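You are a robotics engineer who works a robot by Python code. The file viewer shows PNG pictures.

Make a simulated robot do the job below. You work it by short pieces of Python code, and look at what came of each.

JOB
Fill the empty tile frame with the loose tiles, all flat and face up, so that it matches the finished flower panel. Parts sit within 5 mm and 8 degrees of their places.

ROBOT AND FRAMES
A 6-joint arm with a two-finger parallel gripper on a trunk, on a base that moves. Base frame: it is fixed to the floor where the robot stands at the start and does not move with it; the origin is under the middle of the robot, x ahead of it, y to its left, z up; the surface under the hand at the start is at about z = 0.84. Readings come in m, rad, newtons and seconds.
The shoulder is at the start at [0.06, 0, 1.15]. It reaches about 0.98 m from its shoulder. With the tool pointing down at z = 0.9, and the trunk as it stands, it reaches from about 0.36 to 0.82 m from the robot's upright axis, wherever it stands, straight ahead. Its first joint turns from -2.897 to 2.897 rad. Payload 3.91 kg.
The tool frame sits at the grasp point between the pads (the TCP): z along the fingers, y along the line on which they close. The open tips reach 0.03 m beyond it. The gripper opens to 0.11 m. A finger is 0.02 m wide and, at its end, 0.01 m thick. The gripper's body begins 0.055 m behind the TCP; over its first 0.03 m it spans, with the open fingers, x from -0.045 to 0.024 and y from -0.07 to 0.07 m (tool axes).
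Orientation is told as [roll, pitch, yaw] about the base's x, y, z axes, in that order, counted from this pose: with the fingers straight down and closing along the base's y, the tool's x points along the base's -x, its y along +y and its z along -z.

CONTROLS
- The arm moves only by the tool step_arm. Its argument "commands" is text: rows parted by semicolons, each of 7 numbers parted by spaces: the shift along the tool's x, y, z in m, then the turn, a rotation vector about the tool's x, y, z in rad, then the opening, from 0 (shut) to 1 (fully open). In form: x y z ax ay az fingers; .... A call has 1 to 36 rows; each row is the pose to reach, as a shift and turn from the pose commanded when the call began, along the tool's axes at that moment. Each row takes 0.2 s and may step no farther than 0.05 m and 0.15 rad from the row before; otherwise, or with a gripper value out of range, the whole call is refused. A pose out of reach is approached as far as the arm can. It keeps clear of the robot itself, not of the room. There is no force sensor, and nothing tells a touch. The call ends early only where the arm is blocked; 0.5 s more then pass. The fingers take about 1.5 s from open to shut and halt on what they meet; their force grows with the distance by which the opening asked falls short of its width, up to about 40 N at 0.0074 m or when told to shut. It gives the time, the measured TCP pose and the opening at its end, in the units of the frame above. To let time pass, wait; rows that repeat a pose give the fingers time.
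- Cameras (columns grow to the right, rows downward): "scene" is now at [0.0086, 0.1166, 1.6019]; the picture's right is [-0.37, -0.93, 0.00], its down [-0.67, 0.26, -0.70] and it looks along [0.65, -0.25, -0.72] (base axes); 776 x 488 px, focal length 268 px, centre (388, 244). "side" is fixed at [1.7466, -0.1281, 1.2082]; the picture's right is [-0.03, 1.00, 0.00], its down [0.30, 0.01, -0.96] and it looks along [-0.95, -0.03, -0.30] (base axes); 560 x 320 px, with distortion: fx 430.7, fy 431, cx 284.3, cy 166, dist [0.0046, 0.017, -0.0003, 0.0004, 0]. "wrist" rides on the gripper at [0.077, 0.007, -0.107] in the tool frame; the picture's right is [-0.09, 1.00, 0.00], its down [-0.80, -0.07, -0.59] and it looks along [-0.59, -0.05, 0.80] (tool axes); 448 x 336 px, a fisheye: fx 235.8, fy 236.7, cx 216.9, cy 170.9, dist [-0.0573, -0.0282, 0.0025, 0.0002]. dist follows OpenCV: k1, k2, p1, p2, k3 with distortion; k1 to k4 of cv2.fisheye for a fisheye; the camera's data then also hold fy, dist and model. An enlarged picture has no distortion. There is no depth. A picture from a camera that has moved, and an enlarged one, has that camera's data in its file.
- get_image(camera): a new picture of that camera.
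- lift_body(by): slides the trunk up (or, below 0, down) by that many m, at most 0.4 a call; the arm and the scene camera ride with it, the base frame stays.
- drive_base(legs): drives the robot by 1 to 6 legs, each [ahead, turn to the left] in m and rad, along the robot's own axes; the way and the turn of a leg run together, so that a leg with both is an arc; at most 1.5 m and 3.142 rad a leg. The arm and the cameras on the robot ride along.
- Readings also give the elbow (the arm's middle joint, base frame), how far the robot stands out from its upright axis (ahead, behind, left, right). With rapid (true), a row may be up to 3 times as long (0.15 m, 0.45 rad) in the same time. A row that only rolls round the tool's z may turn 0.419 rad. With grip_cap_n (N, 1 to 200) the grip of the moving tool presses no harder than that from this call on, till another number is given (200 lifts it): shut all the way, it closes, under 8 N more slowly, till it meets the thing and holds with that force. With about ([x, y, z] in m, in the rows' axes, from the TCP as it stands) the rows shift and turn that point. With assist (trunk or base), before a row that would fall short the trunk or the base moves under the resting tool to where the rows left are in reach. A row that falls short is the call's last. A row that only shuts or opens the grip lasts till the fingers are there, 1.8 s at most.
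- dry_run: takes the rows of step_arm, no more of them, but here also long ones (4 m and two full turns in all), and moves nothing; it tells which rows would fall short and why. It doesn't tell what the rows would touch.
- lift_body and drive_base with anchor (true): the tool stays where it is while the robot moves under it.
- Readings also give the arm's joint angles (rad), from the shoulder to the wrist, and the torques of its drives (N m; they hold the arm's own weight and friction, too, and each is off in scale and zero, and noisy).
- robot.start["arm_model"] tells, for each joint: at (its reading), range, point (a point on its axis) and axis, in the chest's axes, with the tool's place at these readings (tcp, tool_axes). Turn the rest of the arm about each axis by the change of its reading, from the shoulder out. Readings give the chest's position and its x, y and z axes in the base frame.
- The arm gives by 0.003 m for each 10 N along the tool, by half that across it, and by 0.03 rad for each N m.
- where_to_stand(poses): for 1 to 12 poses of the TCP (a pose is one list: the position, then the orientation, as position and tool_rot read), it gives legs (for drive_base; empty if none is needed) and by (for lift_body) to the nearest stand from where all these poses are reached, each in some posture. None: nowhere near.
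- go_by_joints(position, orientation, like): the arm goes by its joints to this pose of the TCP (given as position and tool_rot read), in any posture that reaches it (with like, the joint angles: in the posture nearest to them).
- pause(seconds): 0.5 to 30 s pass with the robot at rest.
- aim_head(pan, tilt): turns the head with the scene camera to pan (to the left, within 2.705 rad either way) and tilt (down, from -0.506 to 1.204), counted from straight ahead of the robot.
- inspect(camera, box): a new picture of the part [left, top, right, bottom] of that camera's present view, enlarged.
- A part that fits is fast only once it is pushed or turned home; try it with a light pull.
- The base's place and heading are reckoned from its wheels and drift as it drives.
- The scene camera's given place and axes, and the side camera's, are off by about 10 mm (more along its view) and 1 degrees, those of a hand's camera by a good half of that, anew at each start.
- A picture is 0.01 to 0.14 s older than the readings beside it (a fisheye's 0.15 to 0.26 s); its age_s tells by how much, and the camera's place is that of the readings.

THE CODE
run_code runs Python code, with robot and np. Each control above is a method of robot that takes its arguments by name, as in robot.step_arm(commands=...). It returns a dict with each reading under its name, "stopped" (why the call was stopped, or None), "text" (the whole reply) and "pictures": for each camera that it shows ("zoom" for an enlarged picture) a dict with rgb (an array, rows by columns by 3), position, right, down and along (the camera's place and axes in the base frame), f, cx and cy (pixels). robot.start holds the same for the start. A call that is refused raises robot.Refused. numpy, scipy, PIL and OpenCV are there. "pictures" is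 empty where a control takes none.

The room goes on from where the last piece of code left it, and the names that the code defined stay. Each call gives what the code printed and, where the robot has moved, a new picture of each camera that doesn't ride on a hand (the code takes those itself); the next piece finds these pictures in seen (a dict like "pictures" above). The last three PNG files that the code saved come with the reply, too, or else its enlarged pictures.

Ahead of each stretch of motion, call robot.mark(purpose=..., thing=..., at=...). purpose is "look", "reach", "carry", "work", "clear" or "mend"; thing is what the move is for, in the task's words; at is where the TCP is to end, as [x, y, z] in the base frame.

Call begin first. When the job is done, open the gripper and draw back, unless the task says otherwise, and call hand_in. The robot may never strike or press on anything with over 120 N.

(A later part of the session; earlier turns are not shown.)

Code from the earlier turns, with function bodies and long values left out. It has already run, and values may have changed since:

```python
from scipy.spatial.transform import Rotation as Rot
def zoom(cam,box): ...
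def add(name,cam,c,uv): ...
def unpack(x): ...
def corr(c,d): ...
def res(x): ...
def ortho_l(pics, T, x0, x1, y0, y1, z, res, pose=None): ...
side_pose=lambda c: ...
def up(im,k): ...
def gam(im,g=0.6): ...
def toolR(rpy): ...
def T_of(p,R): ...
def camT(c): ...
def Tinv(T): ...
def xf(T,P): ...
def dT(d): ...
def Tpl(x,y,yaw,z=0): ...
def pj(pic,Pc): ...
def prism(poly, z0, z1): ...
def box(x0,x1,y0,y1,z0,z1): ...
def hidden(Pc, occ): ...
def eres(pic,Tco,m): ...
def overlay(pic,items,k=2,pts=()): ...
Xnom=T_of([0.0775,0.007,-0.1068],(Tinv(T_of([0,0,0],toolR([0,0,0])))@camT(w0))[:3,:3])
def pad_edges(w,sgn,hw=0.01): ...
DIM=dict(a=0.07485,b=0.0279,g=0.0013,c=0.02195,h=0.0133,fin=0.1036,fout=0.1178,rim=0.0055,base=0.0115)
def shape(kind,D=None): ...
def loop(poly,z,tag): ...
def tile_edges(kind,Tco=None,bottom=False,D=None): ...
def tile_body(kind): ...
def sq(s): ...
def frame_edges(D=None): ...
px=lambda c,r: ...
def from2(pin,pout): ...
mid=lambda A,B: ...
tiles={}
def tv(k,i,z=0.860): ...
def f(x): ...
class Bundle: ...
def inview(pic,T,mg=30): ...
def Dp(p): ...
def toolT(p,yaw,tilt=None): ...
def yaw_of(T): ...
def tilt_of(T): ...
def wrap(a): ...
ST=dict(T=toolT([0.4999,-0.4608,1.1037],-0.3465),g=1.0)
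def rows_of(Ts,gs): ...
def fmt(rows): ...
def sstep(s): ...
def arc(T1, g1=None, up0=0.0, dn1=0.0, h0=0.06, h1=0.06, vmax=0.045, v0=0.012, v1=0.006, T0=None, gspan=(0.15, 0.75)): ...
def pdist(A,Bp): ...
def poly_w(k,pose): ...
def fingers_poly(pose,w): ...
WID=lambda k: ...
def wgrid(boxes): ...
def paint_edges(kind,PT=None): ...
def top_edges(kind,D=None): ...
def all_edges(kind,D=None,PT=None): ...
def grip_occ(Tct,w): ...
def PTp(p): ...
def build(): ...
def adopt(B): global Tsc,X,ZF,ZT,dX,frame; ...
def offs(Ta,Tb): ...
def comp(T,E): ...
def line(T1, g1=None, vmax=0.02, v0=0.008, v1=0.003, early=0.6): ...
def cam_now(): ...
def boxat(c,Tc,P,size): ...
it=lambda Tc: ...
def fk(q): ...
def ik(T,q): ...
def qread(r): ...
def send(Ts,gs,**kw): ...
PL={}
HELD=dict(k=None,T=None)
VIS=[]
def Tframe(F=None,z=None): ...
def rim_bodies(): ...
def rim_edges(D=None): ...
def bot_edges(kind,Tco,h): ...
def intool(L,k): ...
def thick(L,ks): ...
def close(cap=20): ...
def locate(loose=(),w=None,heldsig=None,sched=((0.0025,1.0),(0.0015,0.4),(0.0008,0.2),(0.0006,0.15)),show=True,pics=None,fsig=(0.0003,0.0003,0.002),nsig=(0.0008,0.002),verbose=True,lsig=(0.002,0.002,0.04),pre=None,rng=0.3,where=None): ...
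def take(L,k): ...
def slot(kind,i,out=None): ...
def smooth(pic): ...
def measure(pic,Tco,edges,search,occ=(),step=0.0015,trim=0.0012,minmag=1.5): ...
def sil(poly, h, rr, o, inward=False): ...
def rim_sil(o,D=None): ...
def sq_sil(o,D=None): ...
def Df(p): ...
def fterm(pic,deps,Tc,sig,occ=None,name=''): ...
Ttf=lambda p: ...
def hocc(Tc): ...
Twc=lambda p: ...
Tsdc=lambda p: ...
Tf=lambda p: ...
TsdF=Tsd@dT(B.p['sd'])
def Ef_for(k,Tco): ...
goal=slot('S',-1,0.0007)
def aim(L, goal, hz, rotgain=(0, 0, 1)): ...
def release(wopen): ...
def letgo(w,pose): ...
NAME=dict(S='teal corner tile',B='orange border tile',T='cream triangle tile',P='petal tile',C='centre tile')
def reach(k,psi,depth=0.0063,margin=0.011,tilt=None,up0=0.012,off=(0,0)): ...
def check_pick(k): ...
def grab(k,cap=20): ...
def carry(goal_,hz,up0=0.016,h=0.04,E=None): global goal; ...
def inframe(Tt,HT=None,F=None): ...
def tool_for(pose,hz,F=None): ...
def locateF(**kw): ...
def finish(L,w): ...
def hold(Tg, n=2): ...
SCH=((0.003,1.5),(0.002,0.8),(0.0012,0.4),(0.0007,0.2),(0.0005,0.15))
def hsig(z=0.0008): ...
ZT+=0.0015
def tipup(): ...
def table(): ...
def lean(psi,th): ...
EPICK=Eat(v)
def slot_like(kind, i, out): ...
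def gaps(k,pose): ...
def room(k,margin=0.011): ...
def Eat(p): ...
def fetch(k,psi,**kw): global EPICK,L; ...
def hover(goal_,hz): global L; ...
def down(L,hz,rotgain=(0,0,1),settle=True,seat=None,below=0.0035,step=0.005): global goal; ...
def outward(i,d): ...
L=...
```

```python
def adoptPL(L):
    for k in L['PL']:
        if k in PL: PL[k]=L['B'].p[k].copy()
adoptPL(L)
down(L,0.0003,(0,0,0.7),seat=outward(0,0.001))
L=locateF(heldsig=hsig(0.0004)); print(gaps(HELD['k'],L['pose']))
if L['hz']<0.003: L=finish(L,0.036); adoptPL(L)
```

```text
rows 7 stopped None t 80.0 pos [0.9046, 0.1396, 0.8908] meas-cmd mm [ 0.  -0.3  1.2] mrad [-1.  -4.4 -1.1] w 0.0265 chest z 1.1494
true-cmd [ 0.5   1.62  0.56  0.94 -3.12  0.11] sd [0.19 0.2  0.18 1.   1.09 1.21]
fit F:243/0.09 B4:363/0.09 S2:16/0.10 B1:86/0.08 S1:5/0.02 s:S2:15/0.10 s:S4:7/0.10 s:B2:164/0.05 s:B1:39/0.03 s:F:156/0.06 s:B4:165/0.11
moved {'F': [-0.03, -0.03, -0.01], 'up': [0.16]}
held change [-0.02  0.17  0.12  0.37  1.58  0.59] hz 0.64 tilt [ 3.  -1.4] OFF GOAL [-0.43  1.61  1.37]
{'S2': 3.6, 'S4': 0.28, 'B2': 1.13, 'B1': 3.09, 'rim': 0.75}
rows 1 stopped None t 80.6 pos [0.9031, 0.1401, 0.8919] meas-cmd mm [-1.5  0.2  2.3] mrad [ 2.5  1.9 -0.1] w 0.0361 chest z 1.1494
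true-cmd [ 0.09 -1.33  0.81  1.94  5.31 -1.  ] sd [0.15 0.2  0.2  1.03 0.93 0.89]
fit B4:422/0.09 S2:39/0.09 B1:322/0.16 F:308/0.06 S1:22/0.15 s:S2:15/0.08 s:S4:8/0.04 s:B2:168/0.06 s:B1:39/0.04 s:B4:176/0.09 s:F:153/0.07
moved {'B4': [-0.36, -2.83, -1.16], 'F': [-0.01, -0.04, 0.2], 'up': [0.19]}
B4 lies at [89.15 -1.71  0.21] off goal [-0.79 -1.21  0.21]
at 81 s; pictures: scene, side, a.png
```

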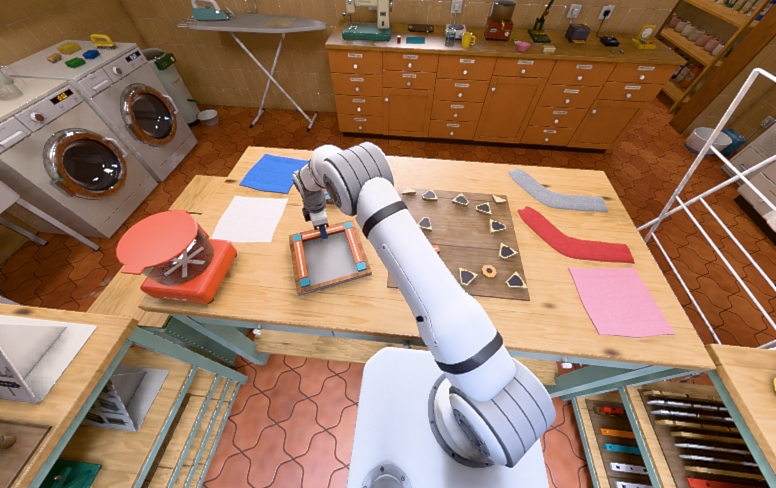

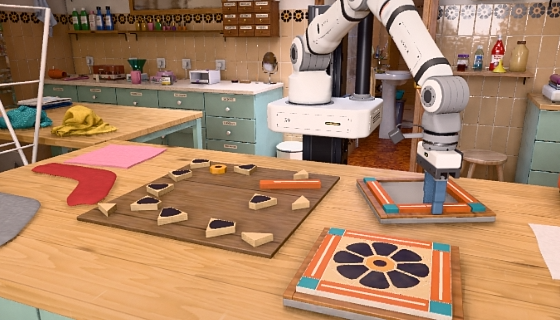

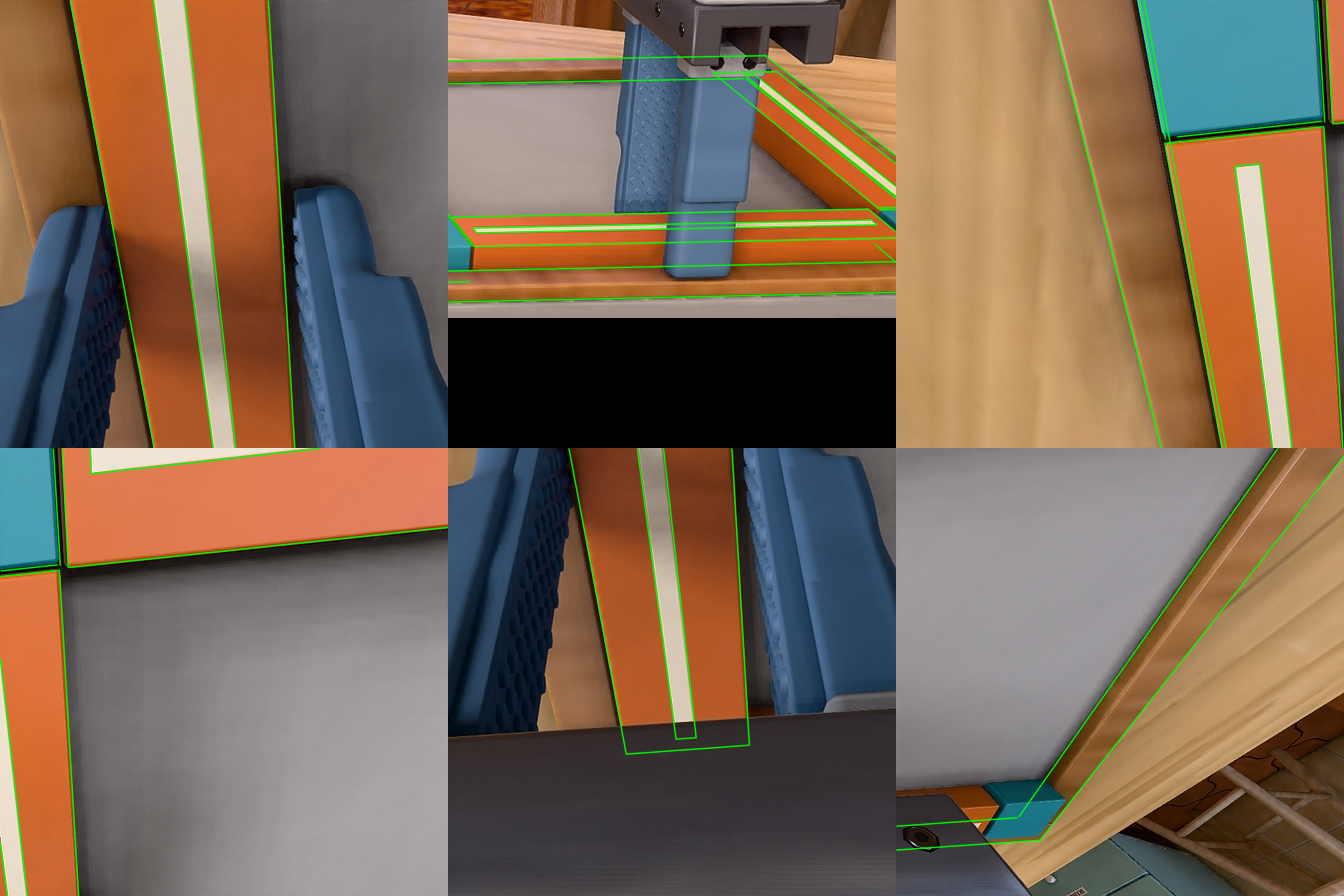

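```python
LASTK=['B4']
_finish=finish
def finish(L,w):
    k=HELD['k']; L2=_finish(L,w); adoptPL(L2); LASTK[:]=[k]; return L2
def hover(goal_,hz):
    global L
    carry(goal_,hz); L=locateF(heldsig=hsig(0.0006),sched=SCH,loose=list(LASTK),lsig=(0.0006,0.0006,0.01)); HELD['T']=L['HT']; adoptPL(L)
    print('gaps now',gaps(HELD['k'],L['pose']),'at goal',gaps(HELD['k'],goal),'tipup %.1f'%(tipup()*1000))
if fetch('B3',tiles['B3'][2]+np.pi/2):
    hover(slot_like('B',4,0.0002)+[0,-0.0006,0],0.0165)
```

```text
room [(23.6, 'T4'), (66.3, 'T3')]
rows 13 stopped None t 83.6 pos [0.7399, -0.1589, 0.8833] meas-cmd mm [-0.7 -1.4 -0.8] mrad [ 1.   0.9 -3.7] w 0.0362 chest z 1.1494
before closing: tile in tool [-0.9  0.  25.6] n 159 med 0.11 moved [-0.4 -0.1 -1.8]
rows 1 stopped None t 84.5 pos [0.7401, -0.1589, 0.883] meas-cmd mm [-0.5 -1.4 -1.1] mrad [ 1.   0.9 -3.7] w 0.0262 chest z 1.1494
true-cmd [ 1.35 -1.24 -1.33  2.46  2.08 -2.94] | true-cam [ 2.2 -0.2 -0.4  1.   0.3  0.8] | true-read [ 1.8  0.2 -0.2  1.5  1.2  0.7] sd [0.16 0.14 0.13 0.92 1.09 1.02]
fit {'B3': (350, 0.1), 'T3': (115, 0.05), 'T4': (68, 0.02), 'P5': (232, 0.03)}
moved {'B3': [0.33, 0.0, -0.39]}
in tool [-1.25 -0.07 22.39] yaw in tool -1.5733
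yaw 1.63 -> 1.65
rows 13 stopped None t 87.3 pos [0.7251, 0.1266, 0.9057] meas-cmd mm [-2.1  0.4  0. ] mrad [-1.3 -2.9  0.6] w 0.0261 chest z 1.1493
true-cmd [-0.53 -1.27 -0.29 -0.02 -1.83  1.67] sd [0.16 0.19 0.2  1.04 0.98 0.77]
fit F:217/0.03 B3:352/0.10 S1:23/0.24 B1:341/0.11 S4:2/0.07 B4:395/0.08 s:S2:18/0.04 s:S1:18/0.08 s:S3:25/0.09 s:B2:60/0.08 s:B1:214/0.07 s:B4:158/0.13 s:F:187/0.10 s:B3:177/0.11
moved {'B4': [0.15, 0.06, 1.43], 'F': [-0.04, -0.05, 0.14], 'up': [0.12]}
held change [ 0.11 -0.09 -0.3   1.32  0.19  0.85] hz 16.39 tilt [ 2.  -0.9] OFF GOAL [-0.44 -1.51  3.38]
gaps now {'S1': 0.39, 'S3': 3.34, 'B2': 4.33, 'B1': 1.82, 'rim': 0.62} at goal {'S1': 1.94, 'S3': 1.86, 'B2': 2.87, 'B1': 1.63, 'rim': 1.31} tipup 6.0
at 87 s; pictures: scene, side, b.png, a.png
```

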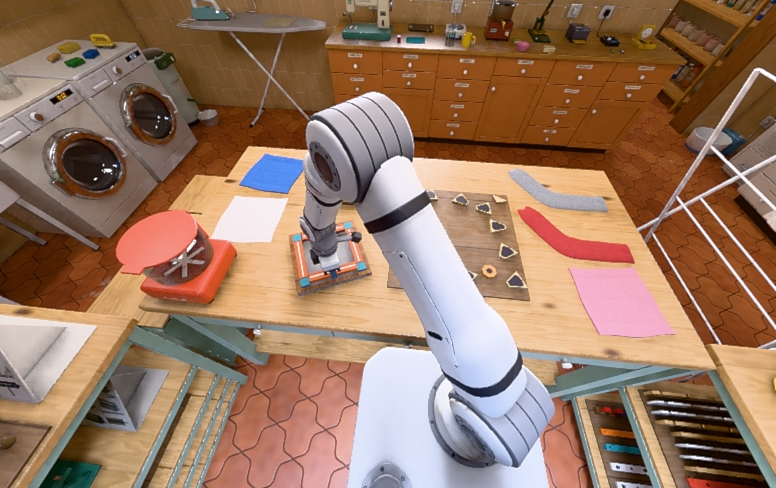

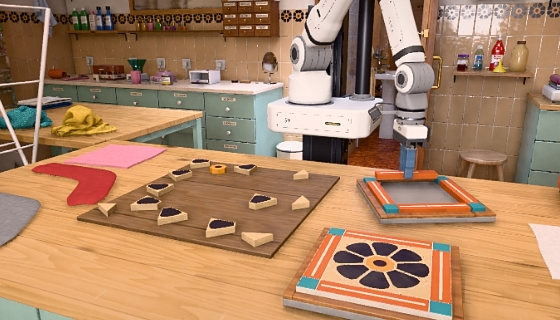

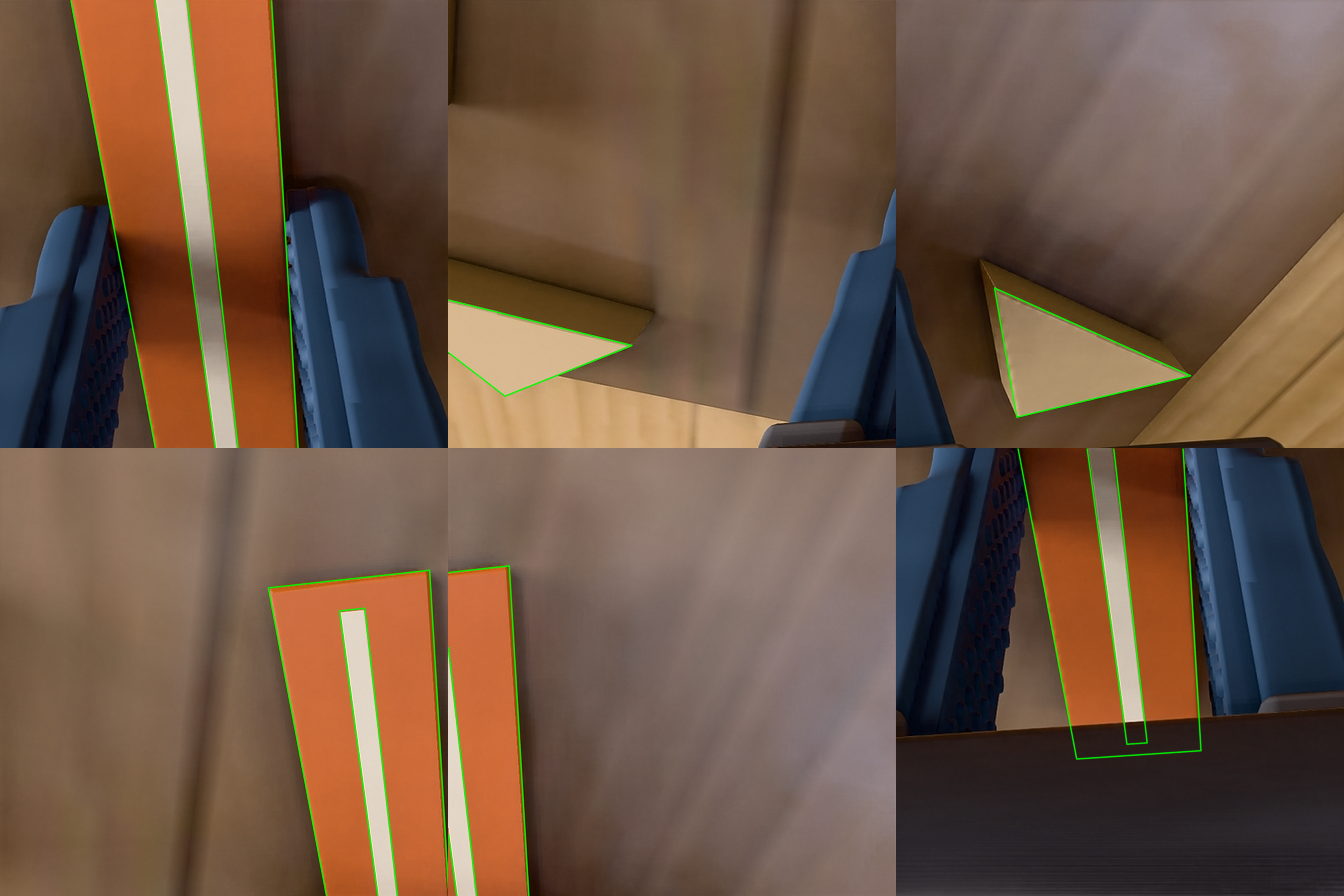

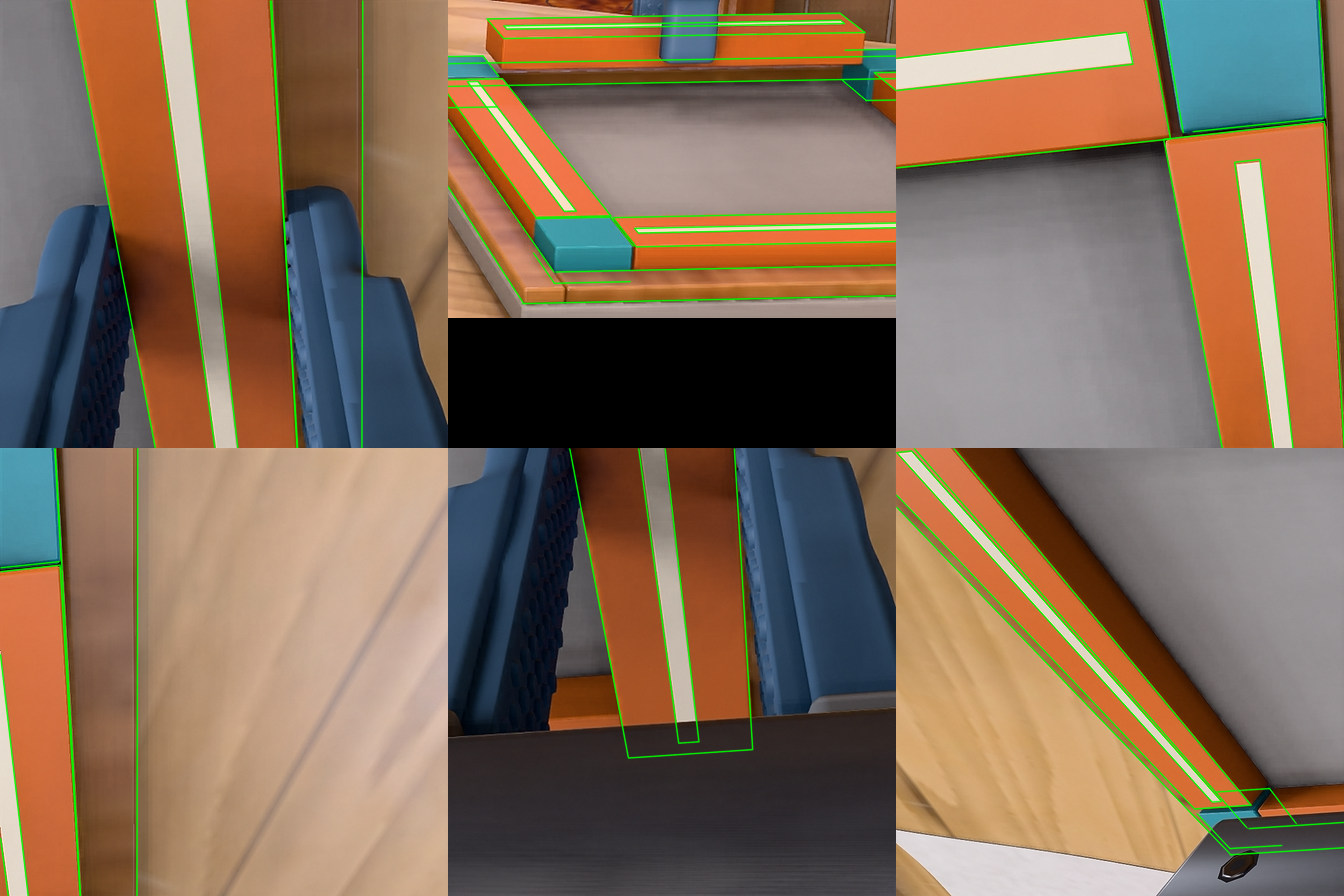

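```python
def trim(L_,hz,gain=0.85):
    global L
    g=L_['pose']+gain*np.r_[(goal-L_['pose'])[:2],wrap(goal[2]-L_['pose'][2])]
    T=aim(L_,g,hz,(0,0,0.8)); T0=ST['T']; Ts=[T_of(np.r_[T[:2,3],T0[2,3]+(T[2,3]-T0[2,3])*u],T[:3,:3]) for u in (0.7,0.95,1.0)]
    send(Ts,[ST['g']]*3); L=locateF(heldsig=hsig(0.0003)); HELD['T']=L['HT']; print('gaps now',gaps(HELD['k'],L['pose']))
trim(L,0.015)
```

```text
rows 3 stopped None t 88.2 pos [0.7264, 0.1286, 0.9049] meas-cmd mm [-1.   1.1  0.6] mrad [-1.3 -2.9  2.9] w 0.0261 chest z 1.1493
true-cmd [ 0.67 -1.25 -0.33 -0.17 -3.84  4.08] sd [0.15 0.19 0.17 0.92 0.86 0.71]
fit F:273/0.07 B3:350/0.10 S1:40/0.11 B1:339/0.10 S4:2/0.13 B4:394/0.07 s:S2:18/0.02 s:S1:18/0.05 s:S3:24/0.12 s:B2:68/0.07 s:B1:214/0.07 s:B4:161/0.14 s:F:188/0.07 s:B3:178/0.12
moved {'F': [-0.05, -0.02, 0.18], 'up': [0.09]}
held change [-0.13 -0.02  0.46 -0.08  0.16 -1.21] hz 15.46 tilt [ 3.8 -1.3] OFF GOAL [ 1.05 -0.35  2.24]
gaps now {'S1': 1.56, 'S3': 2.2, 'B2': 3.19, 'B1': 0.95, 'rim': 2.2}
at 88 s; pictures: scene, side, a.png
```

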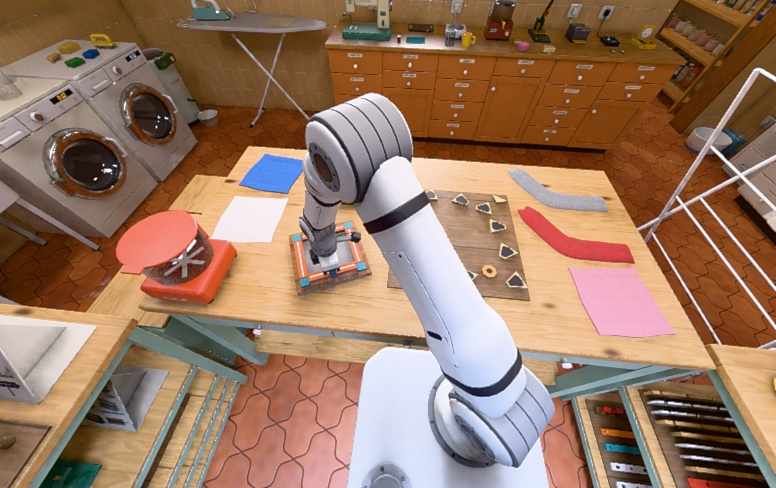

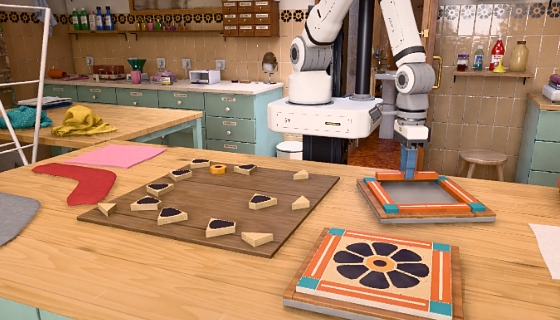

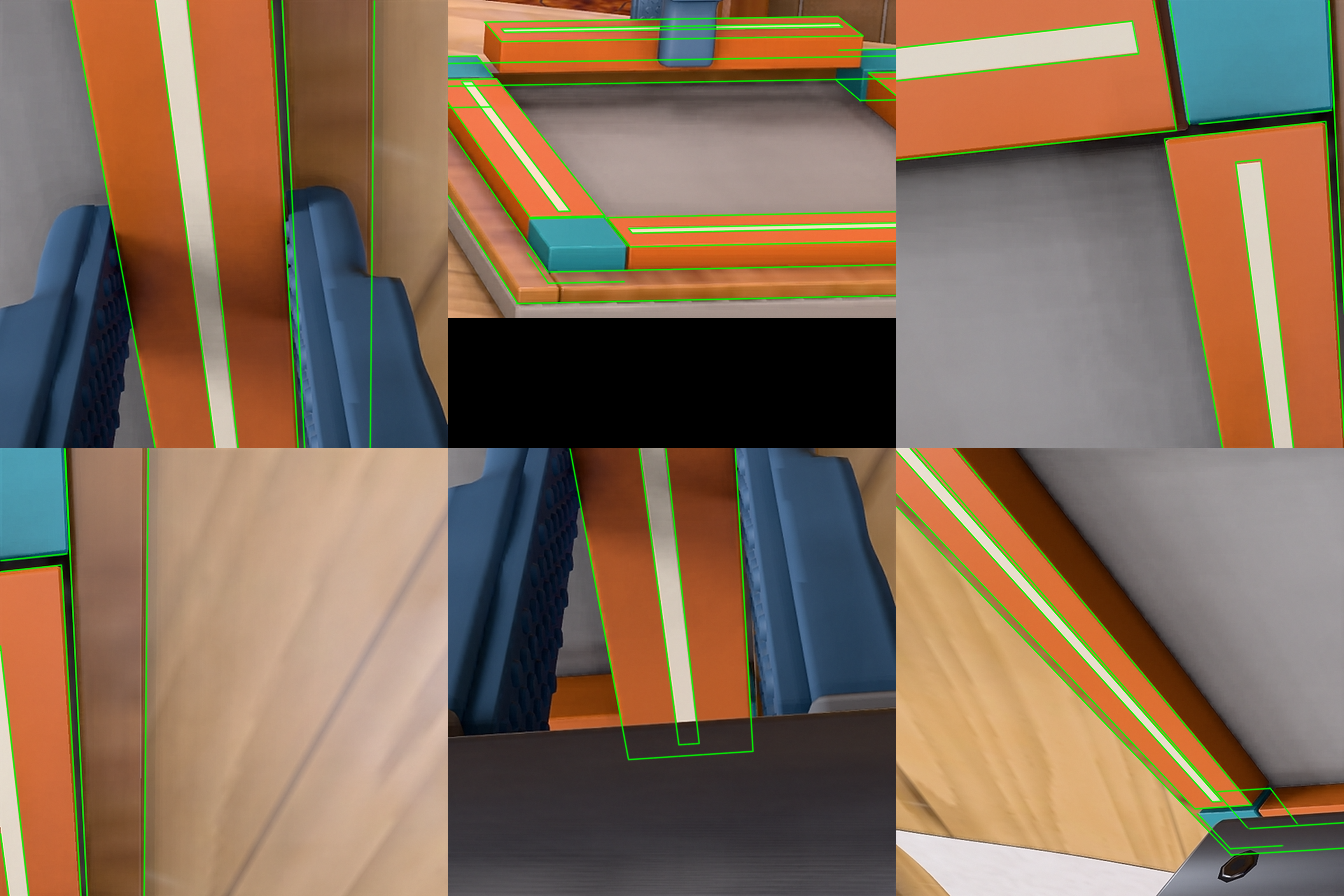

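```python
final=slot('B',4,0.0011)[:2]+[0,-0.0007]
goal=np.r_[L['pose'][0]-0.0005,L['pose'][1],goal[2]]
down(L,max(0.0002,0.0062-tipup()),(0,0,0.5),seat=np.array([final[0]-goal[0],0]),below=0.004)
L=locateF(heldsig=hsig(0.0004)); print(gaps(HELD['k'],L['pose']))
if L['hz']<0.003: L=finish(L,0.036)
print({k:(v*1000).round(2).tolist() for k,v in PL.items()})
```

```text
rows 6 stopped None t 89.5 pos [0.7257, 0.127, 0.8921] meas-cmd mm [ 0.2 -0.4  2.6] mrad [ 0.7 -2.7 -4. ] w 0.0261 chest z 1.1494
true-cmd [ 1.84 -0.57  0.42  0.72 -3.76 -4.7 ] sd [0.15 0.19 0.18 0.95 1.03 0.82]
fit F:183/0.17 B3:348/0.09 S1:36/0.13 B1:304/0.08 B4:290/0.08 s:S2:18/0.02 s:S1:18/0.16 s:S3:18/0.07 s:B2:60/0.08 s:B1:214/0.08 s:B4:158/0.13 s:F:144/0.06 s:B3:177/0.11
moved {'F': [-0.05, -0.04, -0.09], 'up': [0.11]}
held change [-0.03  0.04  0.27 -0.91  1.4  -0.04] hz 1.67 tilt [ 2.4 -1.3] OFF GOAL [ 1.19  0.64 -7.43]
{'S1': 2.18, 'S3': 1.47, 'B2': 2.68, 'B1': 1.91, 'rim': 1.05}
rows 1 stopped None t 90.3 pos [0.7258, 0.1271, 0.8922] meas-cmd mm [ 0.3 -0.3  2.7] mrad [ 2.8 -4.6 -4. ] w 0.0361 chest z 1.1494
true-cmd [ 2.11 -0.52  0.18  2.16 -6.19 -5.27] sd [0.15 0.18 0.2  1.04 1.04 0.76]
fit B3:422/0.07 F:238/0.11 S1:36/0.08 B1:303/0.08 B4:290/0.07 s:S2:18/0.04 s:S1:18/0.15 s:S3:19/0.07 s:B2:60/0.08 s:B1:214/0.07 s:B4:158/0.12 s:B3:178/0.14 s:F:173/0.08
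moved {'S1': [0.1, 0.2, -0.65], 'B3': [0.5, 0.07, -0.62], 'F': [-0.04, -0.05, -0.05], 'up': [0.14]}
B3 lies at [-88.24  -0.24  -8.05] off goal [ 1.69  0.71 -8.05]
{'S2': [89.0, -89.98, 1.32], 'S1': [-89.85, -89.95, -2.35], 'S4': [90.19, 89.07, -6.15], 'S3': [-89.61, 88.85, 1.09], 'B2': [0.7, 89.66, -1572.65], 'B1': [0.24, -89.51, -1571.74], 'B4': [89.24, -1.72, 1.87], 'B3': [-88.24, -0.24, -8.05]}
at 90 s; pictures: scene, side, a.png
```

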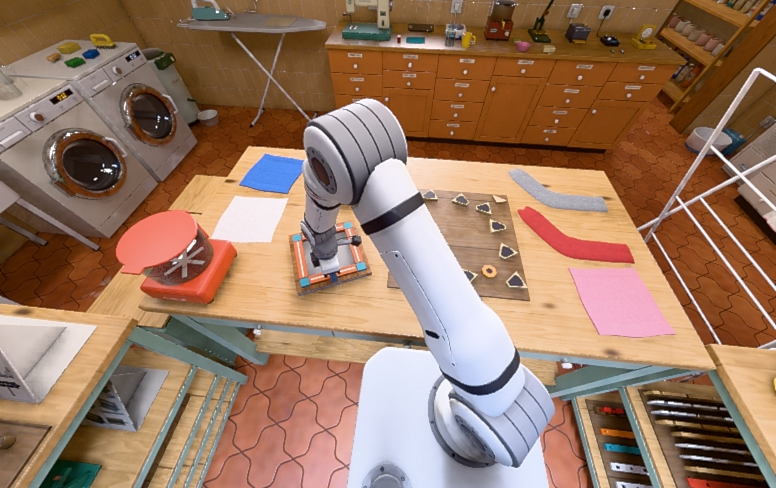

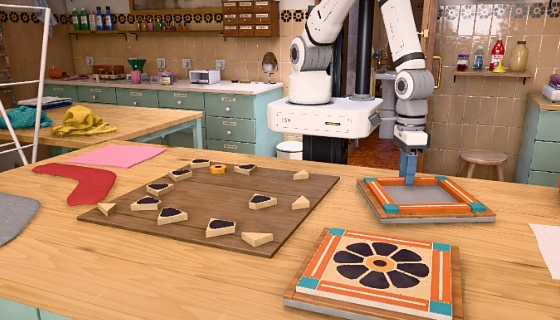

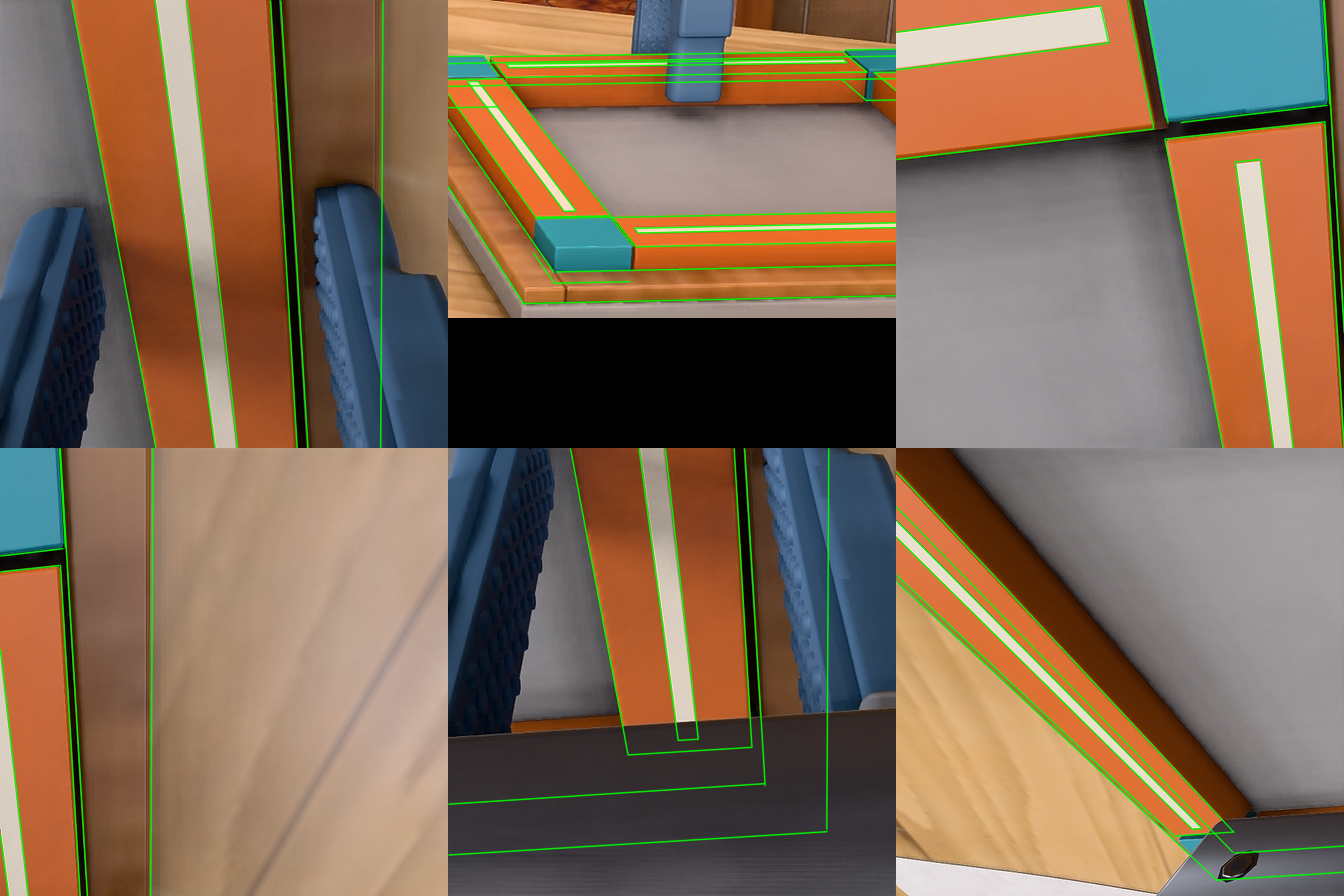

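```python
M=Tinv(L['T'])@Tframe()@Tpl(*PL['B3'],DIM['up']); print(M[:3,3]*1000)
d=Tframe()[:3,:3]@np.array([-0.0063,0,0]); T0=ST['T'].copy(); Rz_=Rot.from_euler('z',0.005).as_matrix()
Ts=[T_of(T0[:3,3]+d*u,Rz_@T0[:3,:3]) for u in (0.5,0.85,0.98,1.0)]
robot.mark(purpose='work',thing='orange border tile',at=Ts[-1][:3,3].round(3).tolist())
send(Ts,[ST['g']]*4)
L=locateF(loose=['B3']); adoptPL(L); print(PL['B3']*1000, (Tinv(L['T'])@Tframe()@Tpl(*PL['B3'],DIM['up']))[:3,3]*1000)
```

```text
[-1.2305 -0.2346 23.5016]
rows 4 stopped None t 91.2 pos [0.719, 0.1269, 0.8912] meas-cmd mm [-0.2  0.   1.7] mrad [4.3 2.6 1. ] w 0.036 chest z 1.1494
true-cmd [ 1.42 -1.02  0.7   6.81 -2.04  0.83] sd [0.17 0.18 0.25 1.32 1.17 0.88]
fit B3:70/0.22 F:200/0.05 S1:8/0.10 B1:282/0.12 B4:261/0.11 s:S2:18/0.03 s:S1:9/0.06 s:S3:21/0.11 s:B2:60/0.09 s:B1:214/0.05 s:B4:158/0.10 s:B3:174/0.95 s:F:169/0.12
moved {'B3': [1.12, -2.12, 18.85], 'F': [-0.07, -0.09, 0.2], 'up': [0.09]}
[-87.1286  -2.3564  10.8057] [ 0.5696 -8.4749 24.0358]
at 91 s; pictures: scene, side, a.png
```

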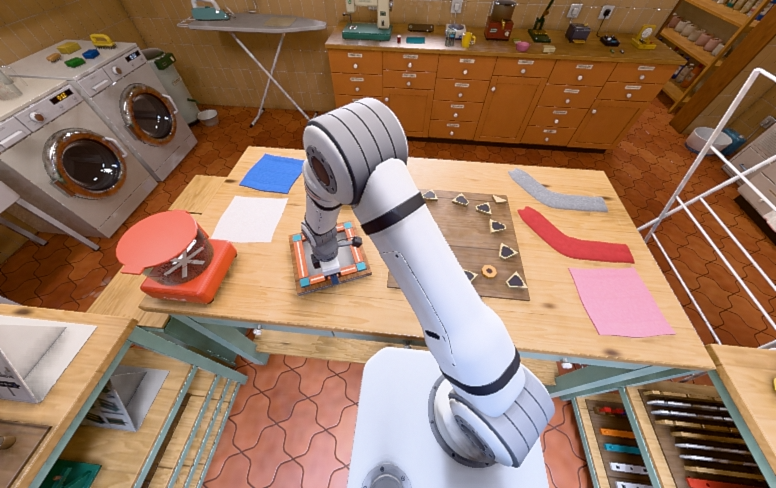

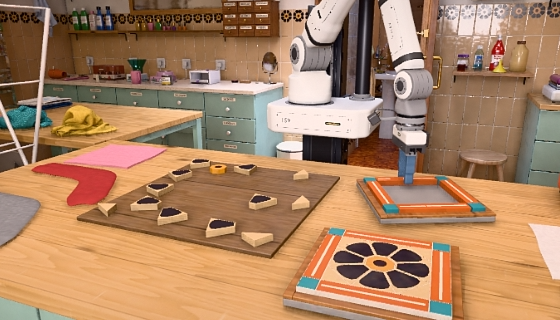

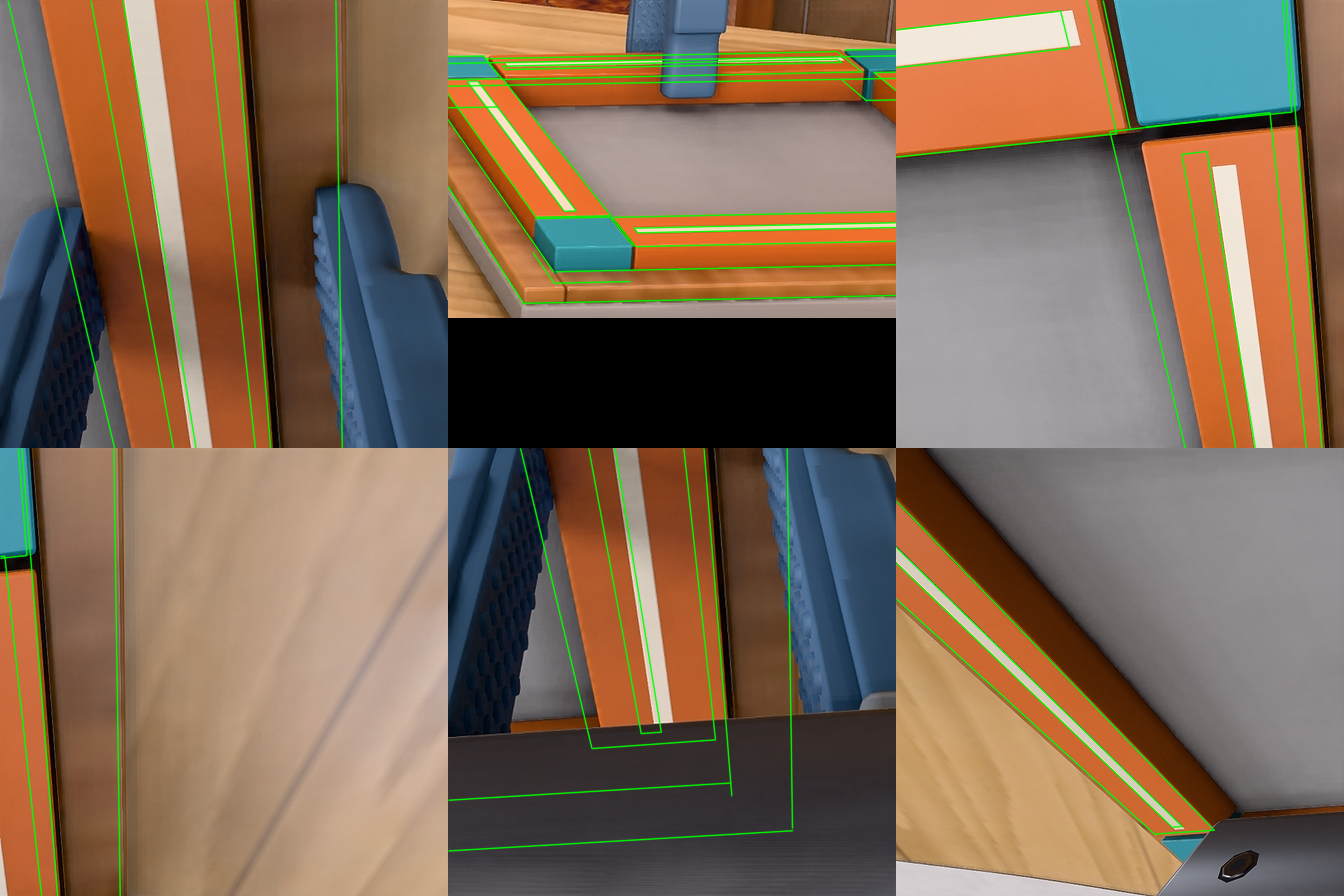

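```python
PL.update({k:v.copy() for k,v in L['PL'].items()}); VIS.pop(); PL['B3']=np.array([-0.0893,-0.0003,-0.004])
NOFF=np.r_[0,-0.0015,0,0,0,0]
L2=locateF(loose=['B3'],reuse=L,side=False,nsig=(0.002,0.002),sched=((0.004,2.5),(0.003,1.5),(0.002,0.8),(0.0012,0.4),(0.0007,0.2),(0.0005,0.15))); NOFF=np.zeros(6)
print(L2['B'].p['B3']*1000,(Tinv(L2['T'])@Tframe()@Tpl(*L2['B'].p['B3'],DIM['up']))[:3,3]*1000)
def side_fit(ks,pic,sig=(0.002,0.002,0.02),w=None):
    B=Bundle(); Tt=camT(cam_now())@Tinv(Xnom); w=ST['r']['width'] if w is None else w
    for k in ks:
        B.add(k,PL[k],sig); Tf=lambda p,k=k:Tinv(TsdF)@Tframe()@Tpl(*p[k],DIM['up']); E=Ef_for(k,Tf(B.p))
        B.term(pic,[k],Tf,lambda p,E=E:E,occ=lambda p:grip_occ(Tinv(TsdF)@Tt,w+0.002),sig=0.3,name=k,step=0.003)
    B.run(((0.001,0.5),(0.0007,0.2),(0.0005,0.15))); B.report(); return B
Bs=side_fit(['B3'],L['allpics']['s'][0]); print(Bs.p['B3']*1000,Bs.sd['B3']*1000)
```

```text
true-cmd [ 3.54 -0.74  0.24  4.95  1.65 -0.67] sd [0.24 0.21 0.3  1.16 1.2  1.09]
fit B3:393/0.07 F:221/0.06 S1:36/0.06 B1:292/0.10 B4:256/0.10
moved {'B3': [0.34, -0.19, 0.57], 'F': [-0.03, 0.02, 0.2], 'up': [0.11]}
[-88.9636  -0.4857  -3.4251] [-1.2358 -4.598  23.5572]
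B3 177 med 0.11 {0: 0.27, 1: 0.05, 2: 0.11, 3: 0.06, 4: 0.07, 5: 0.11, 6: 0.08, 7: 0.05}
[-90.771   -0.2354   0.6879] [0.2153 0.1101 4.4281]
at 91 s; pictures: a.png
```

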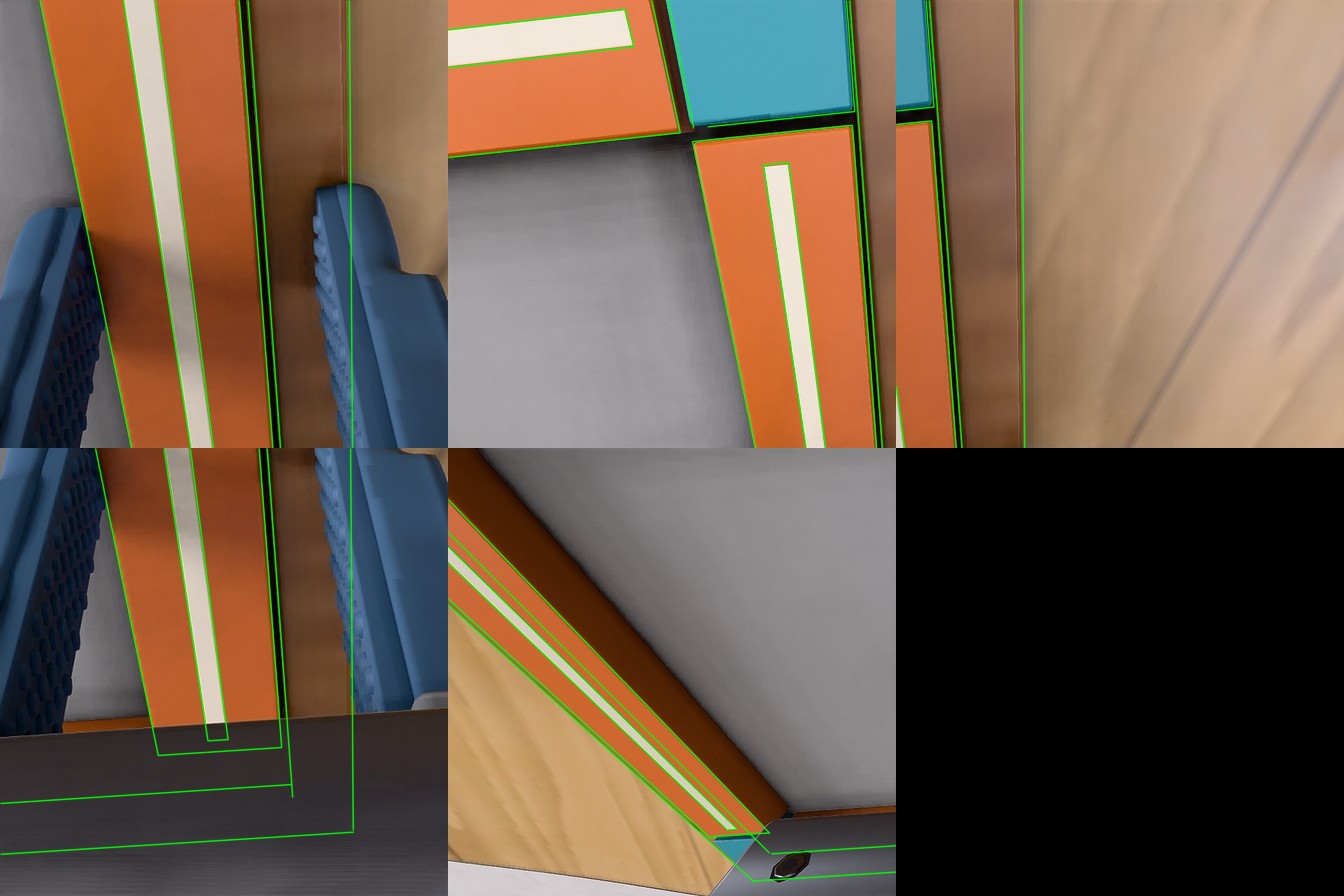

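```python
PL['B3']=np.array([-0.0903,-0.0003,0.0]); LASTK[:]=['B3']
v=tiles['T1']; psi=v[2]+np.pi/2
for th in (0,0.02,0.035,0.05):
    T=toolT([0,0,0],psi,lean(-0.147,th)); T[:3,3]=np.array([v[0],v[1],ZT-0.0065])-T[:3,2]*0.03
    q=ik(T,[-0.2,1.3,0.5,0,1.3,-1.6]); print(th,q.round(2),(offs(fk(q)[0],T)*1000).round(1),robot.dry_run(commands=fmt(rows_of([T],[1])))['text'])
```

```text
0 [-0.2   1.58  0.15 -0.    1.41 -1.63] [-4.5  0.7  0.3 -0.  -0.   0. ] would fall short: row 1 (row 1: the arm is stretched; short by 0.005 m and 0.0 rad; no clear posture reaches the last pose from here; it does with the base 0.1 m ahead and 0.0 to the left; it does with the tool turned by [-0.052, -0.524, 0.0] rad about the base axes; with assist the robot looks for a place from which the rows are in reach)
0.02 [-0.2   1.53  0.25 -0.    1.34 -1.63] [-0.  0.  0. -0. -0.  0.] every row is in reach
0.035 [-0.2   1.46  0.39 -0.    1.25 -1.63] [-0.  0.  0. -0. -0.  0.] every row is in reach
0.05 [-0.2   1.42  0.47 -0.    1.2  -1.63] [-0.  0.  0. -0. -0.  0.] every row is in reach
at 91 s; pictures: scene, side
```

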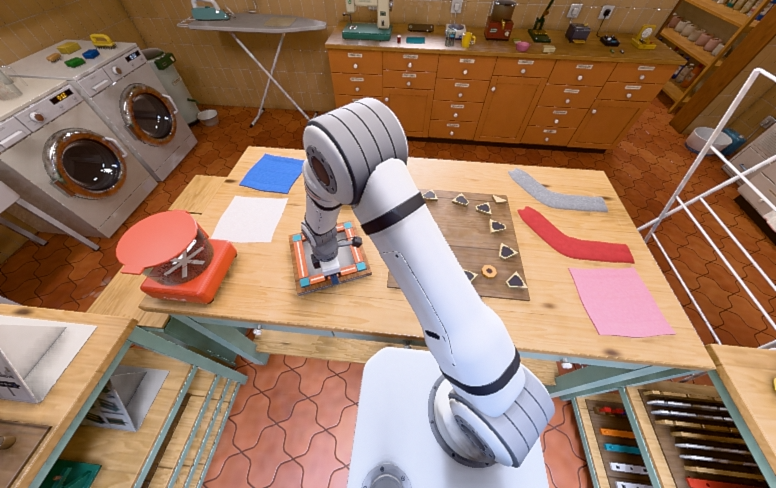

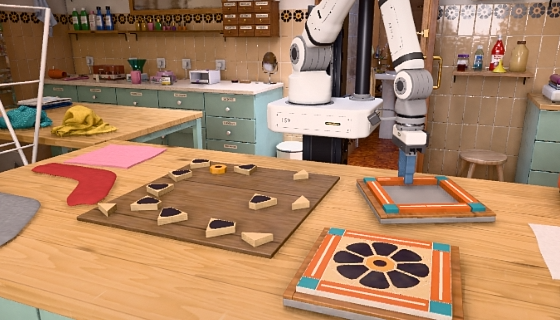

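```python
def reach(k,psi,depth=0.0061,margin=0.011,tilt=None,up0=0.012,off=(0,0),back=None):
    v=tiles[k]; T=toolT([0,0,0],psi,tilt); T[:3,3]=np.array([v[0]+off[0],v[1]+off[1],ZT-depth])-T[:3,2]*0.03
    T0=ST['T'].copy(); pre=[]
    if back is not None: T0[:3,3]+=back; pre=[T0.copy()]
    Ts,gs=arc(comp(T,EPICK),g1=(WID(k[0])+margin)/0.11,up0=up0,dn1=0.016,h0=0.045,h1=0.045,v0=0.008,v1=0.002,T0=T0)
    Ts=pre+Ts; gs=[ST['g']]*len(pre)+gs
    d=robot.dry_run(commands=fmt(rows_of(Ts,gs)))['text']
    assert 'every row is in reach' in d, d
    robot.mark(purpose='reach',thing=NAME[k[0]],at=T[:3,3].round(3).tolist())
    return send(Ts,gs)
def Eat(p):
    rr=np.hypot(p[0]-0.2787,p[1]+0.1003); return np.array([0.0015,-0.0009,-0.0003-0.004*max(0,rr-0.45),0.002,0.002,-0.001])
ok=fetch('T1',psi,tilt=lean(-0.147,0.035),depth=0.0064,back=np.array([0.003,0.0002,0.0015]))
if ok: print(HELD['T'])
```

```text
room [(36.6, 'P1'), (69.6, 'P1')]
rows 16 stopped None t 94.8 pos [1.0434, -0.2136, 0.8845] meas-cmd mm [-0.1 -0.6 -1.1] mrad [2.3 3.9 2. ] w 0.0398 chest z 1.1493
before closing: tile in tool [ 6.4  0.7 17.3] n 64 med 0.07 moved [-0.9 -2.7 -7.8]
NOT CLOSING
at 95 s; pictures: scene, side, a.png
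```

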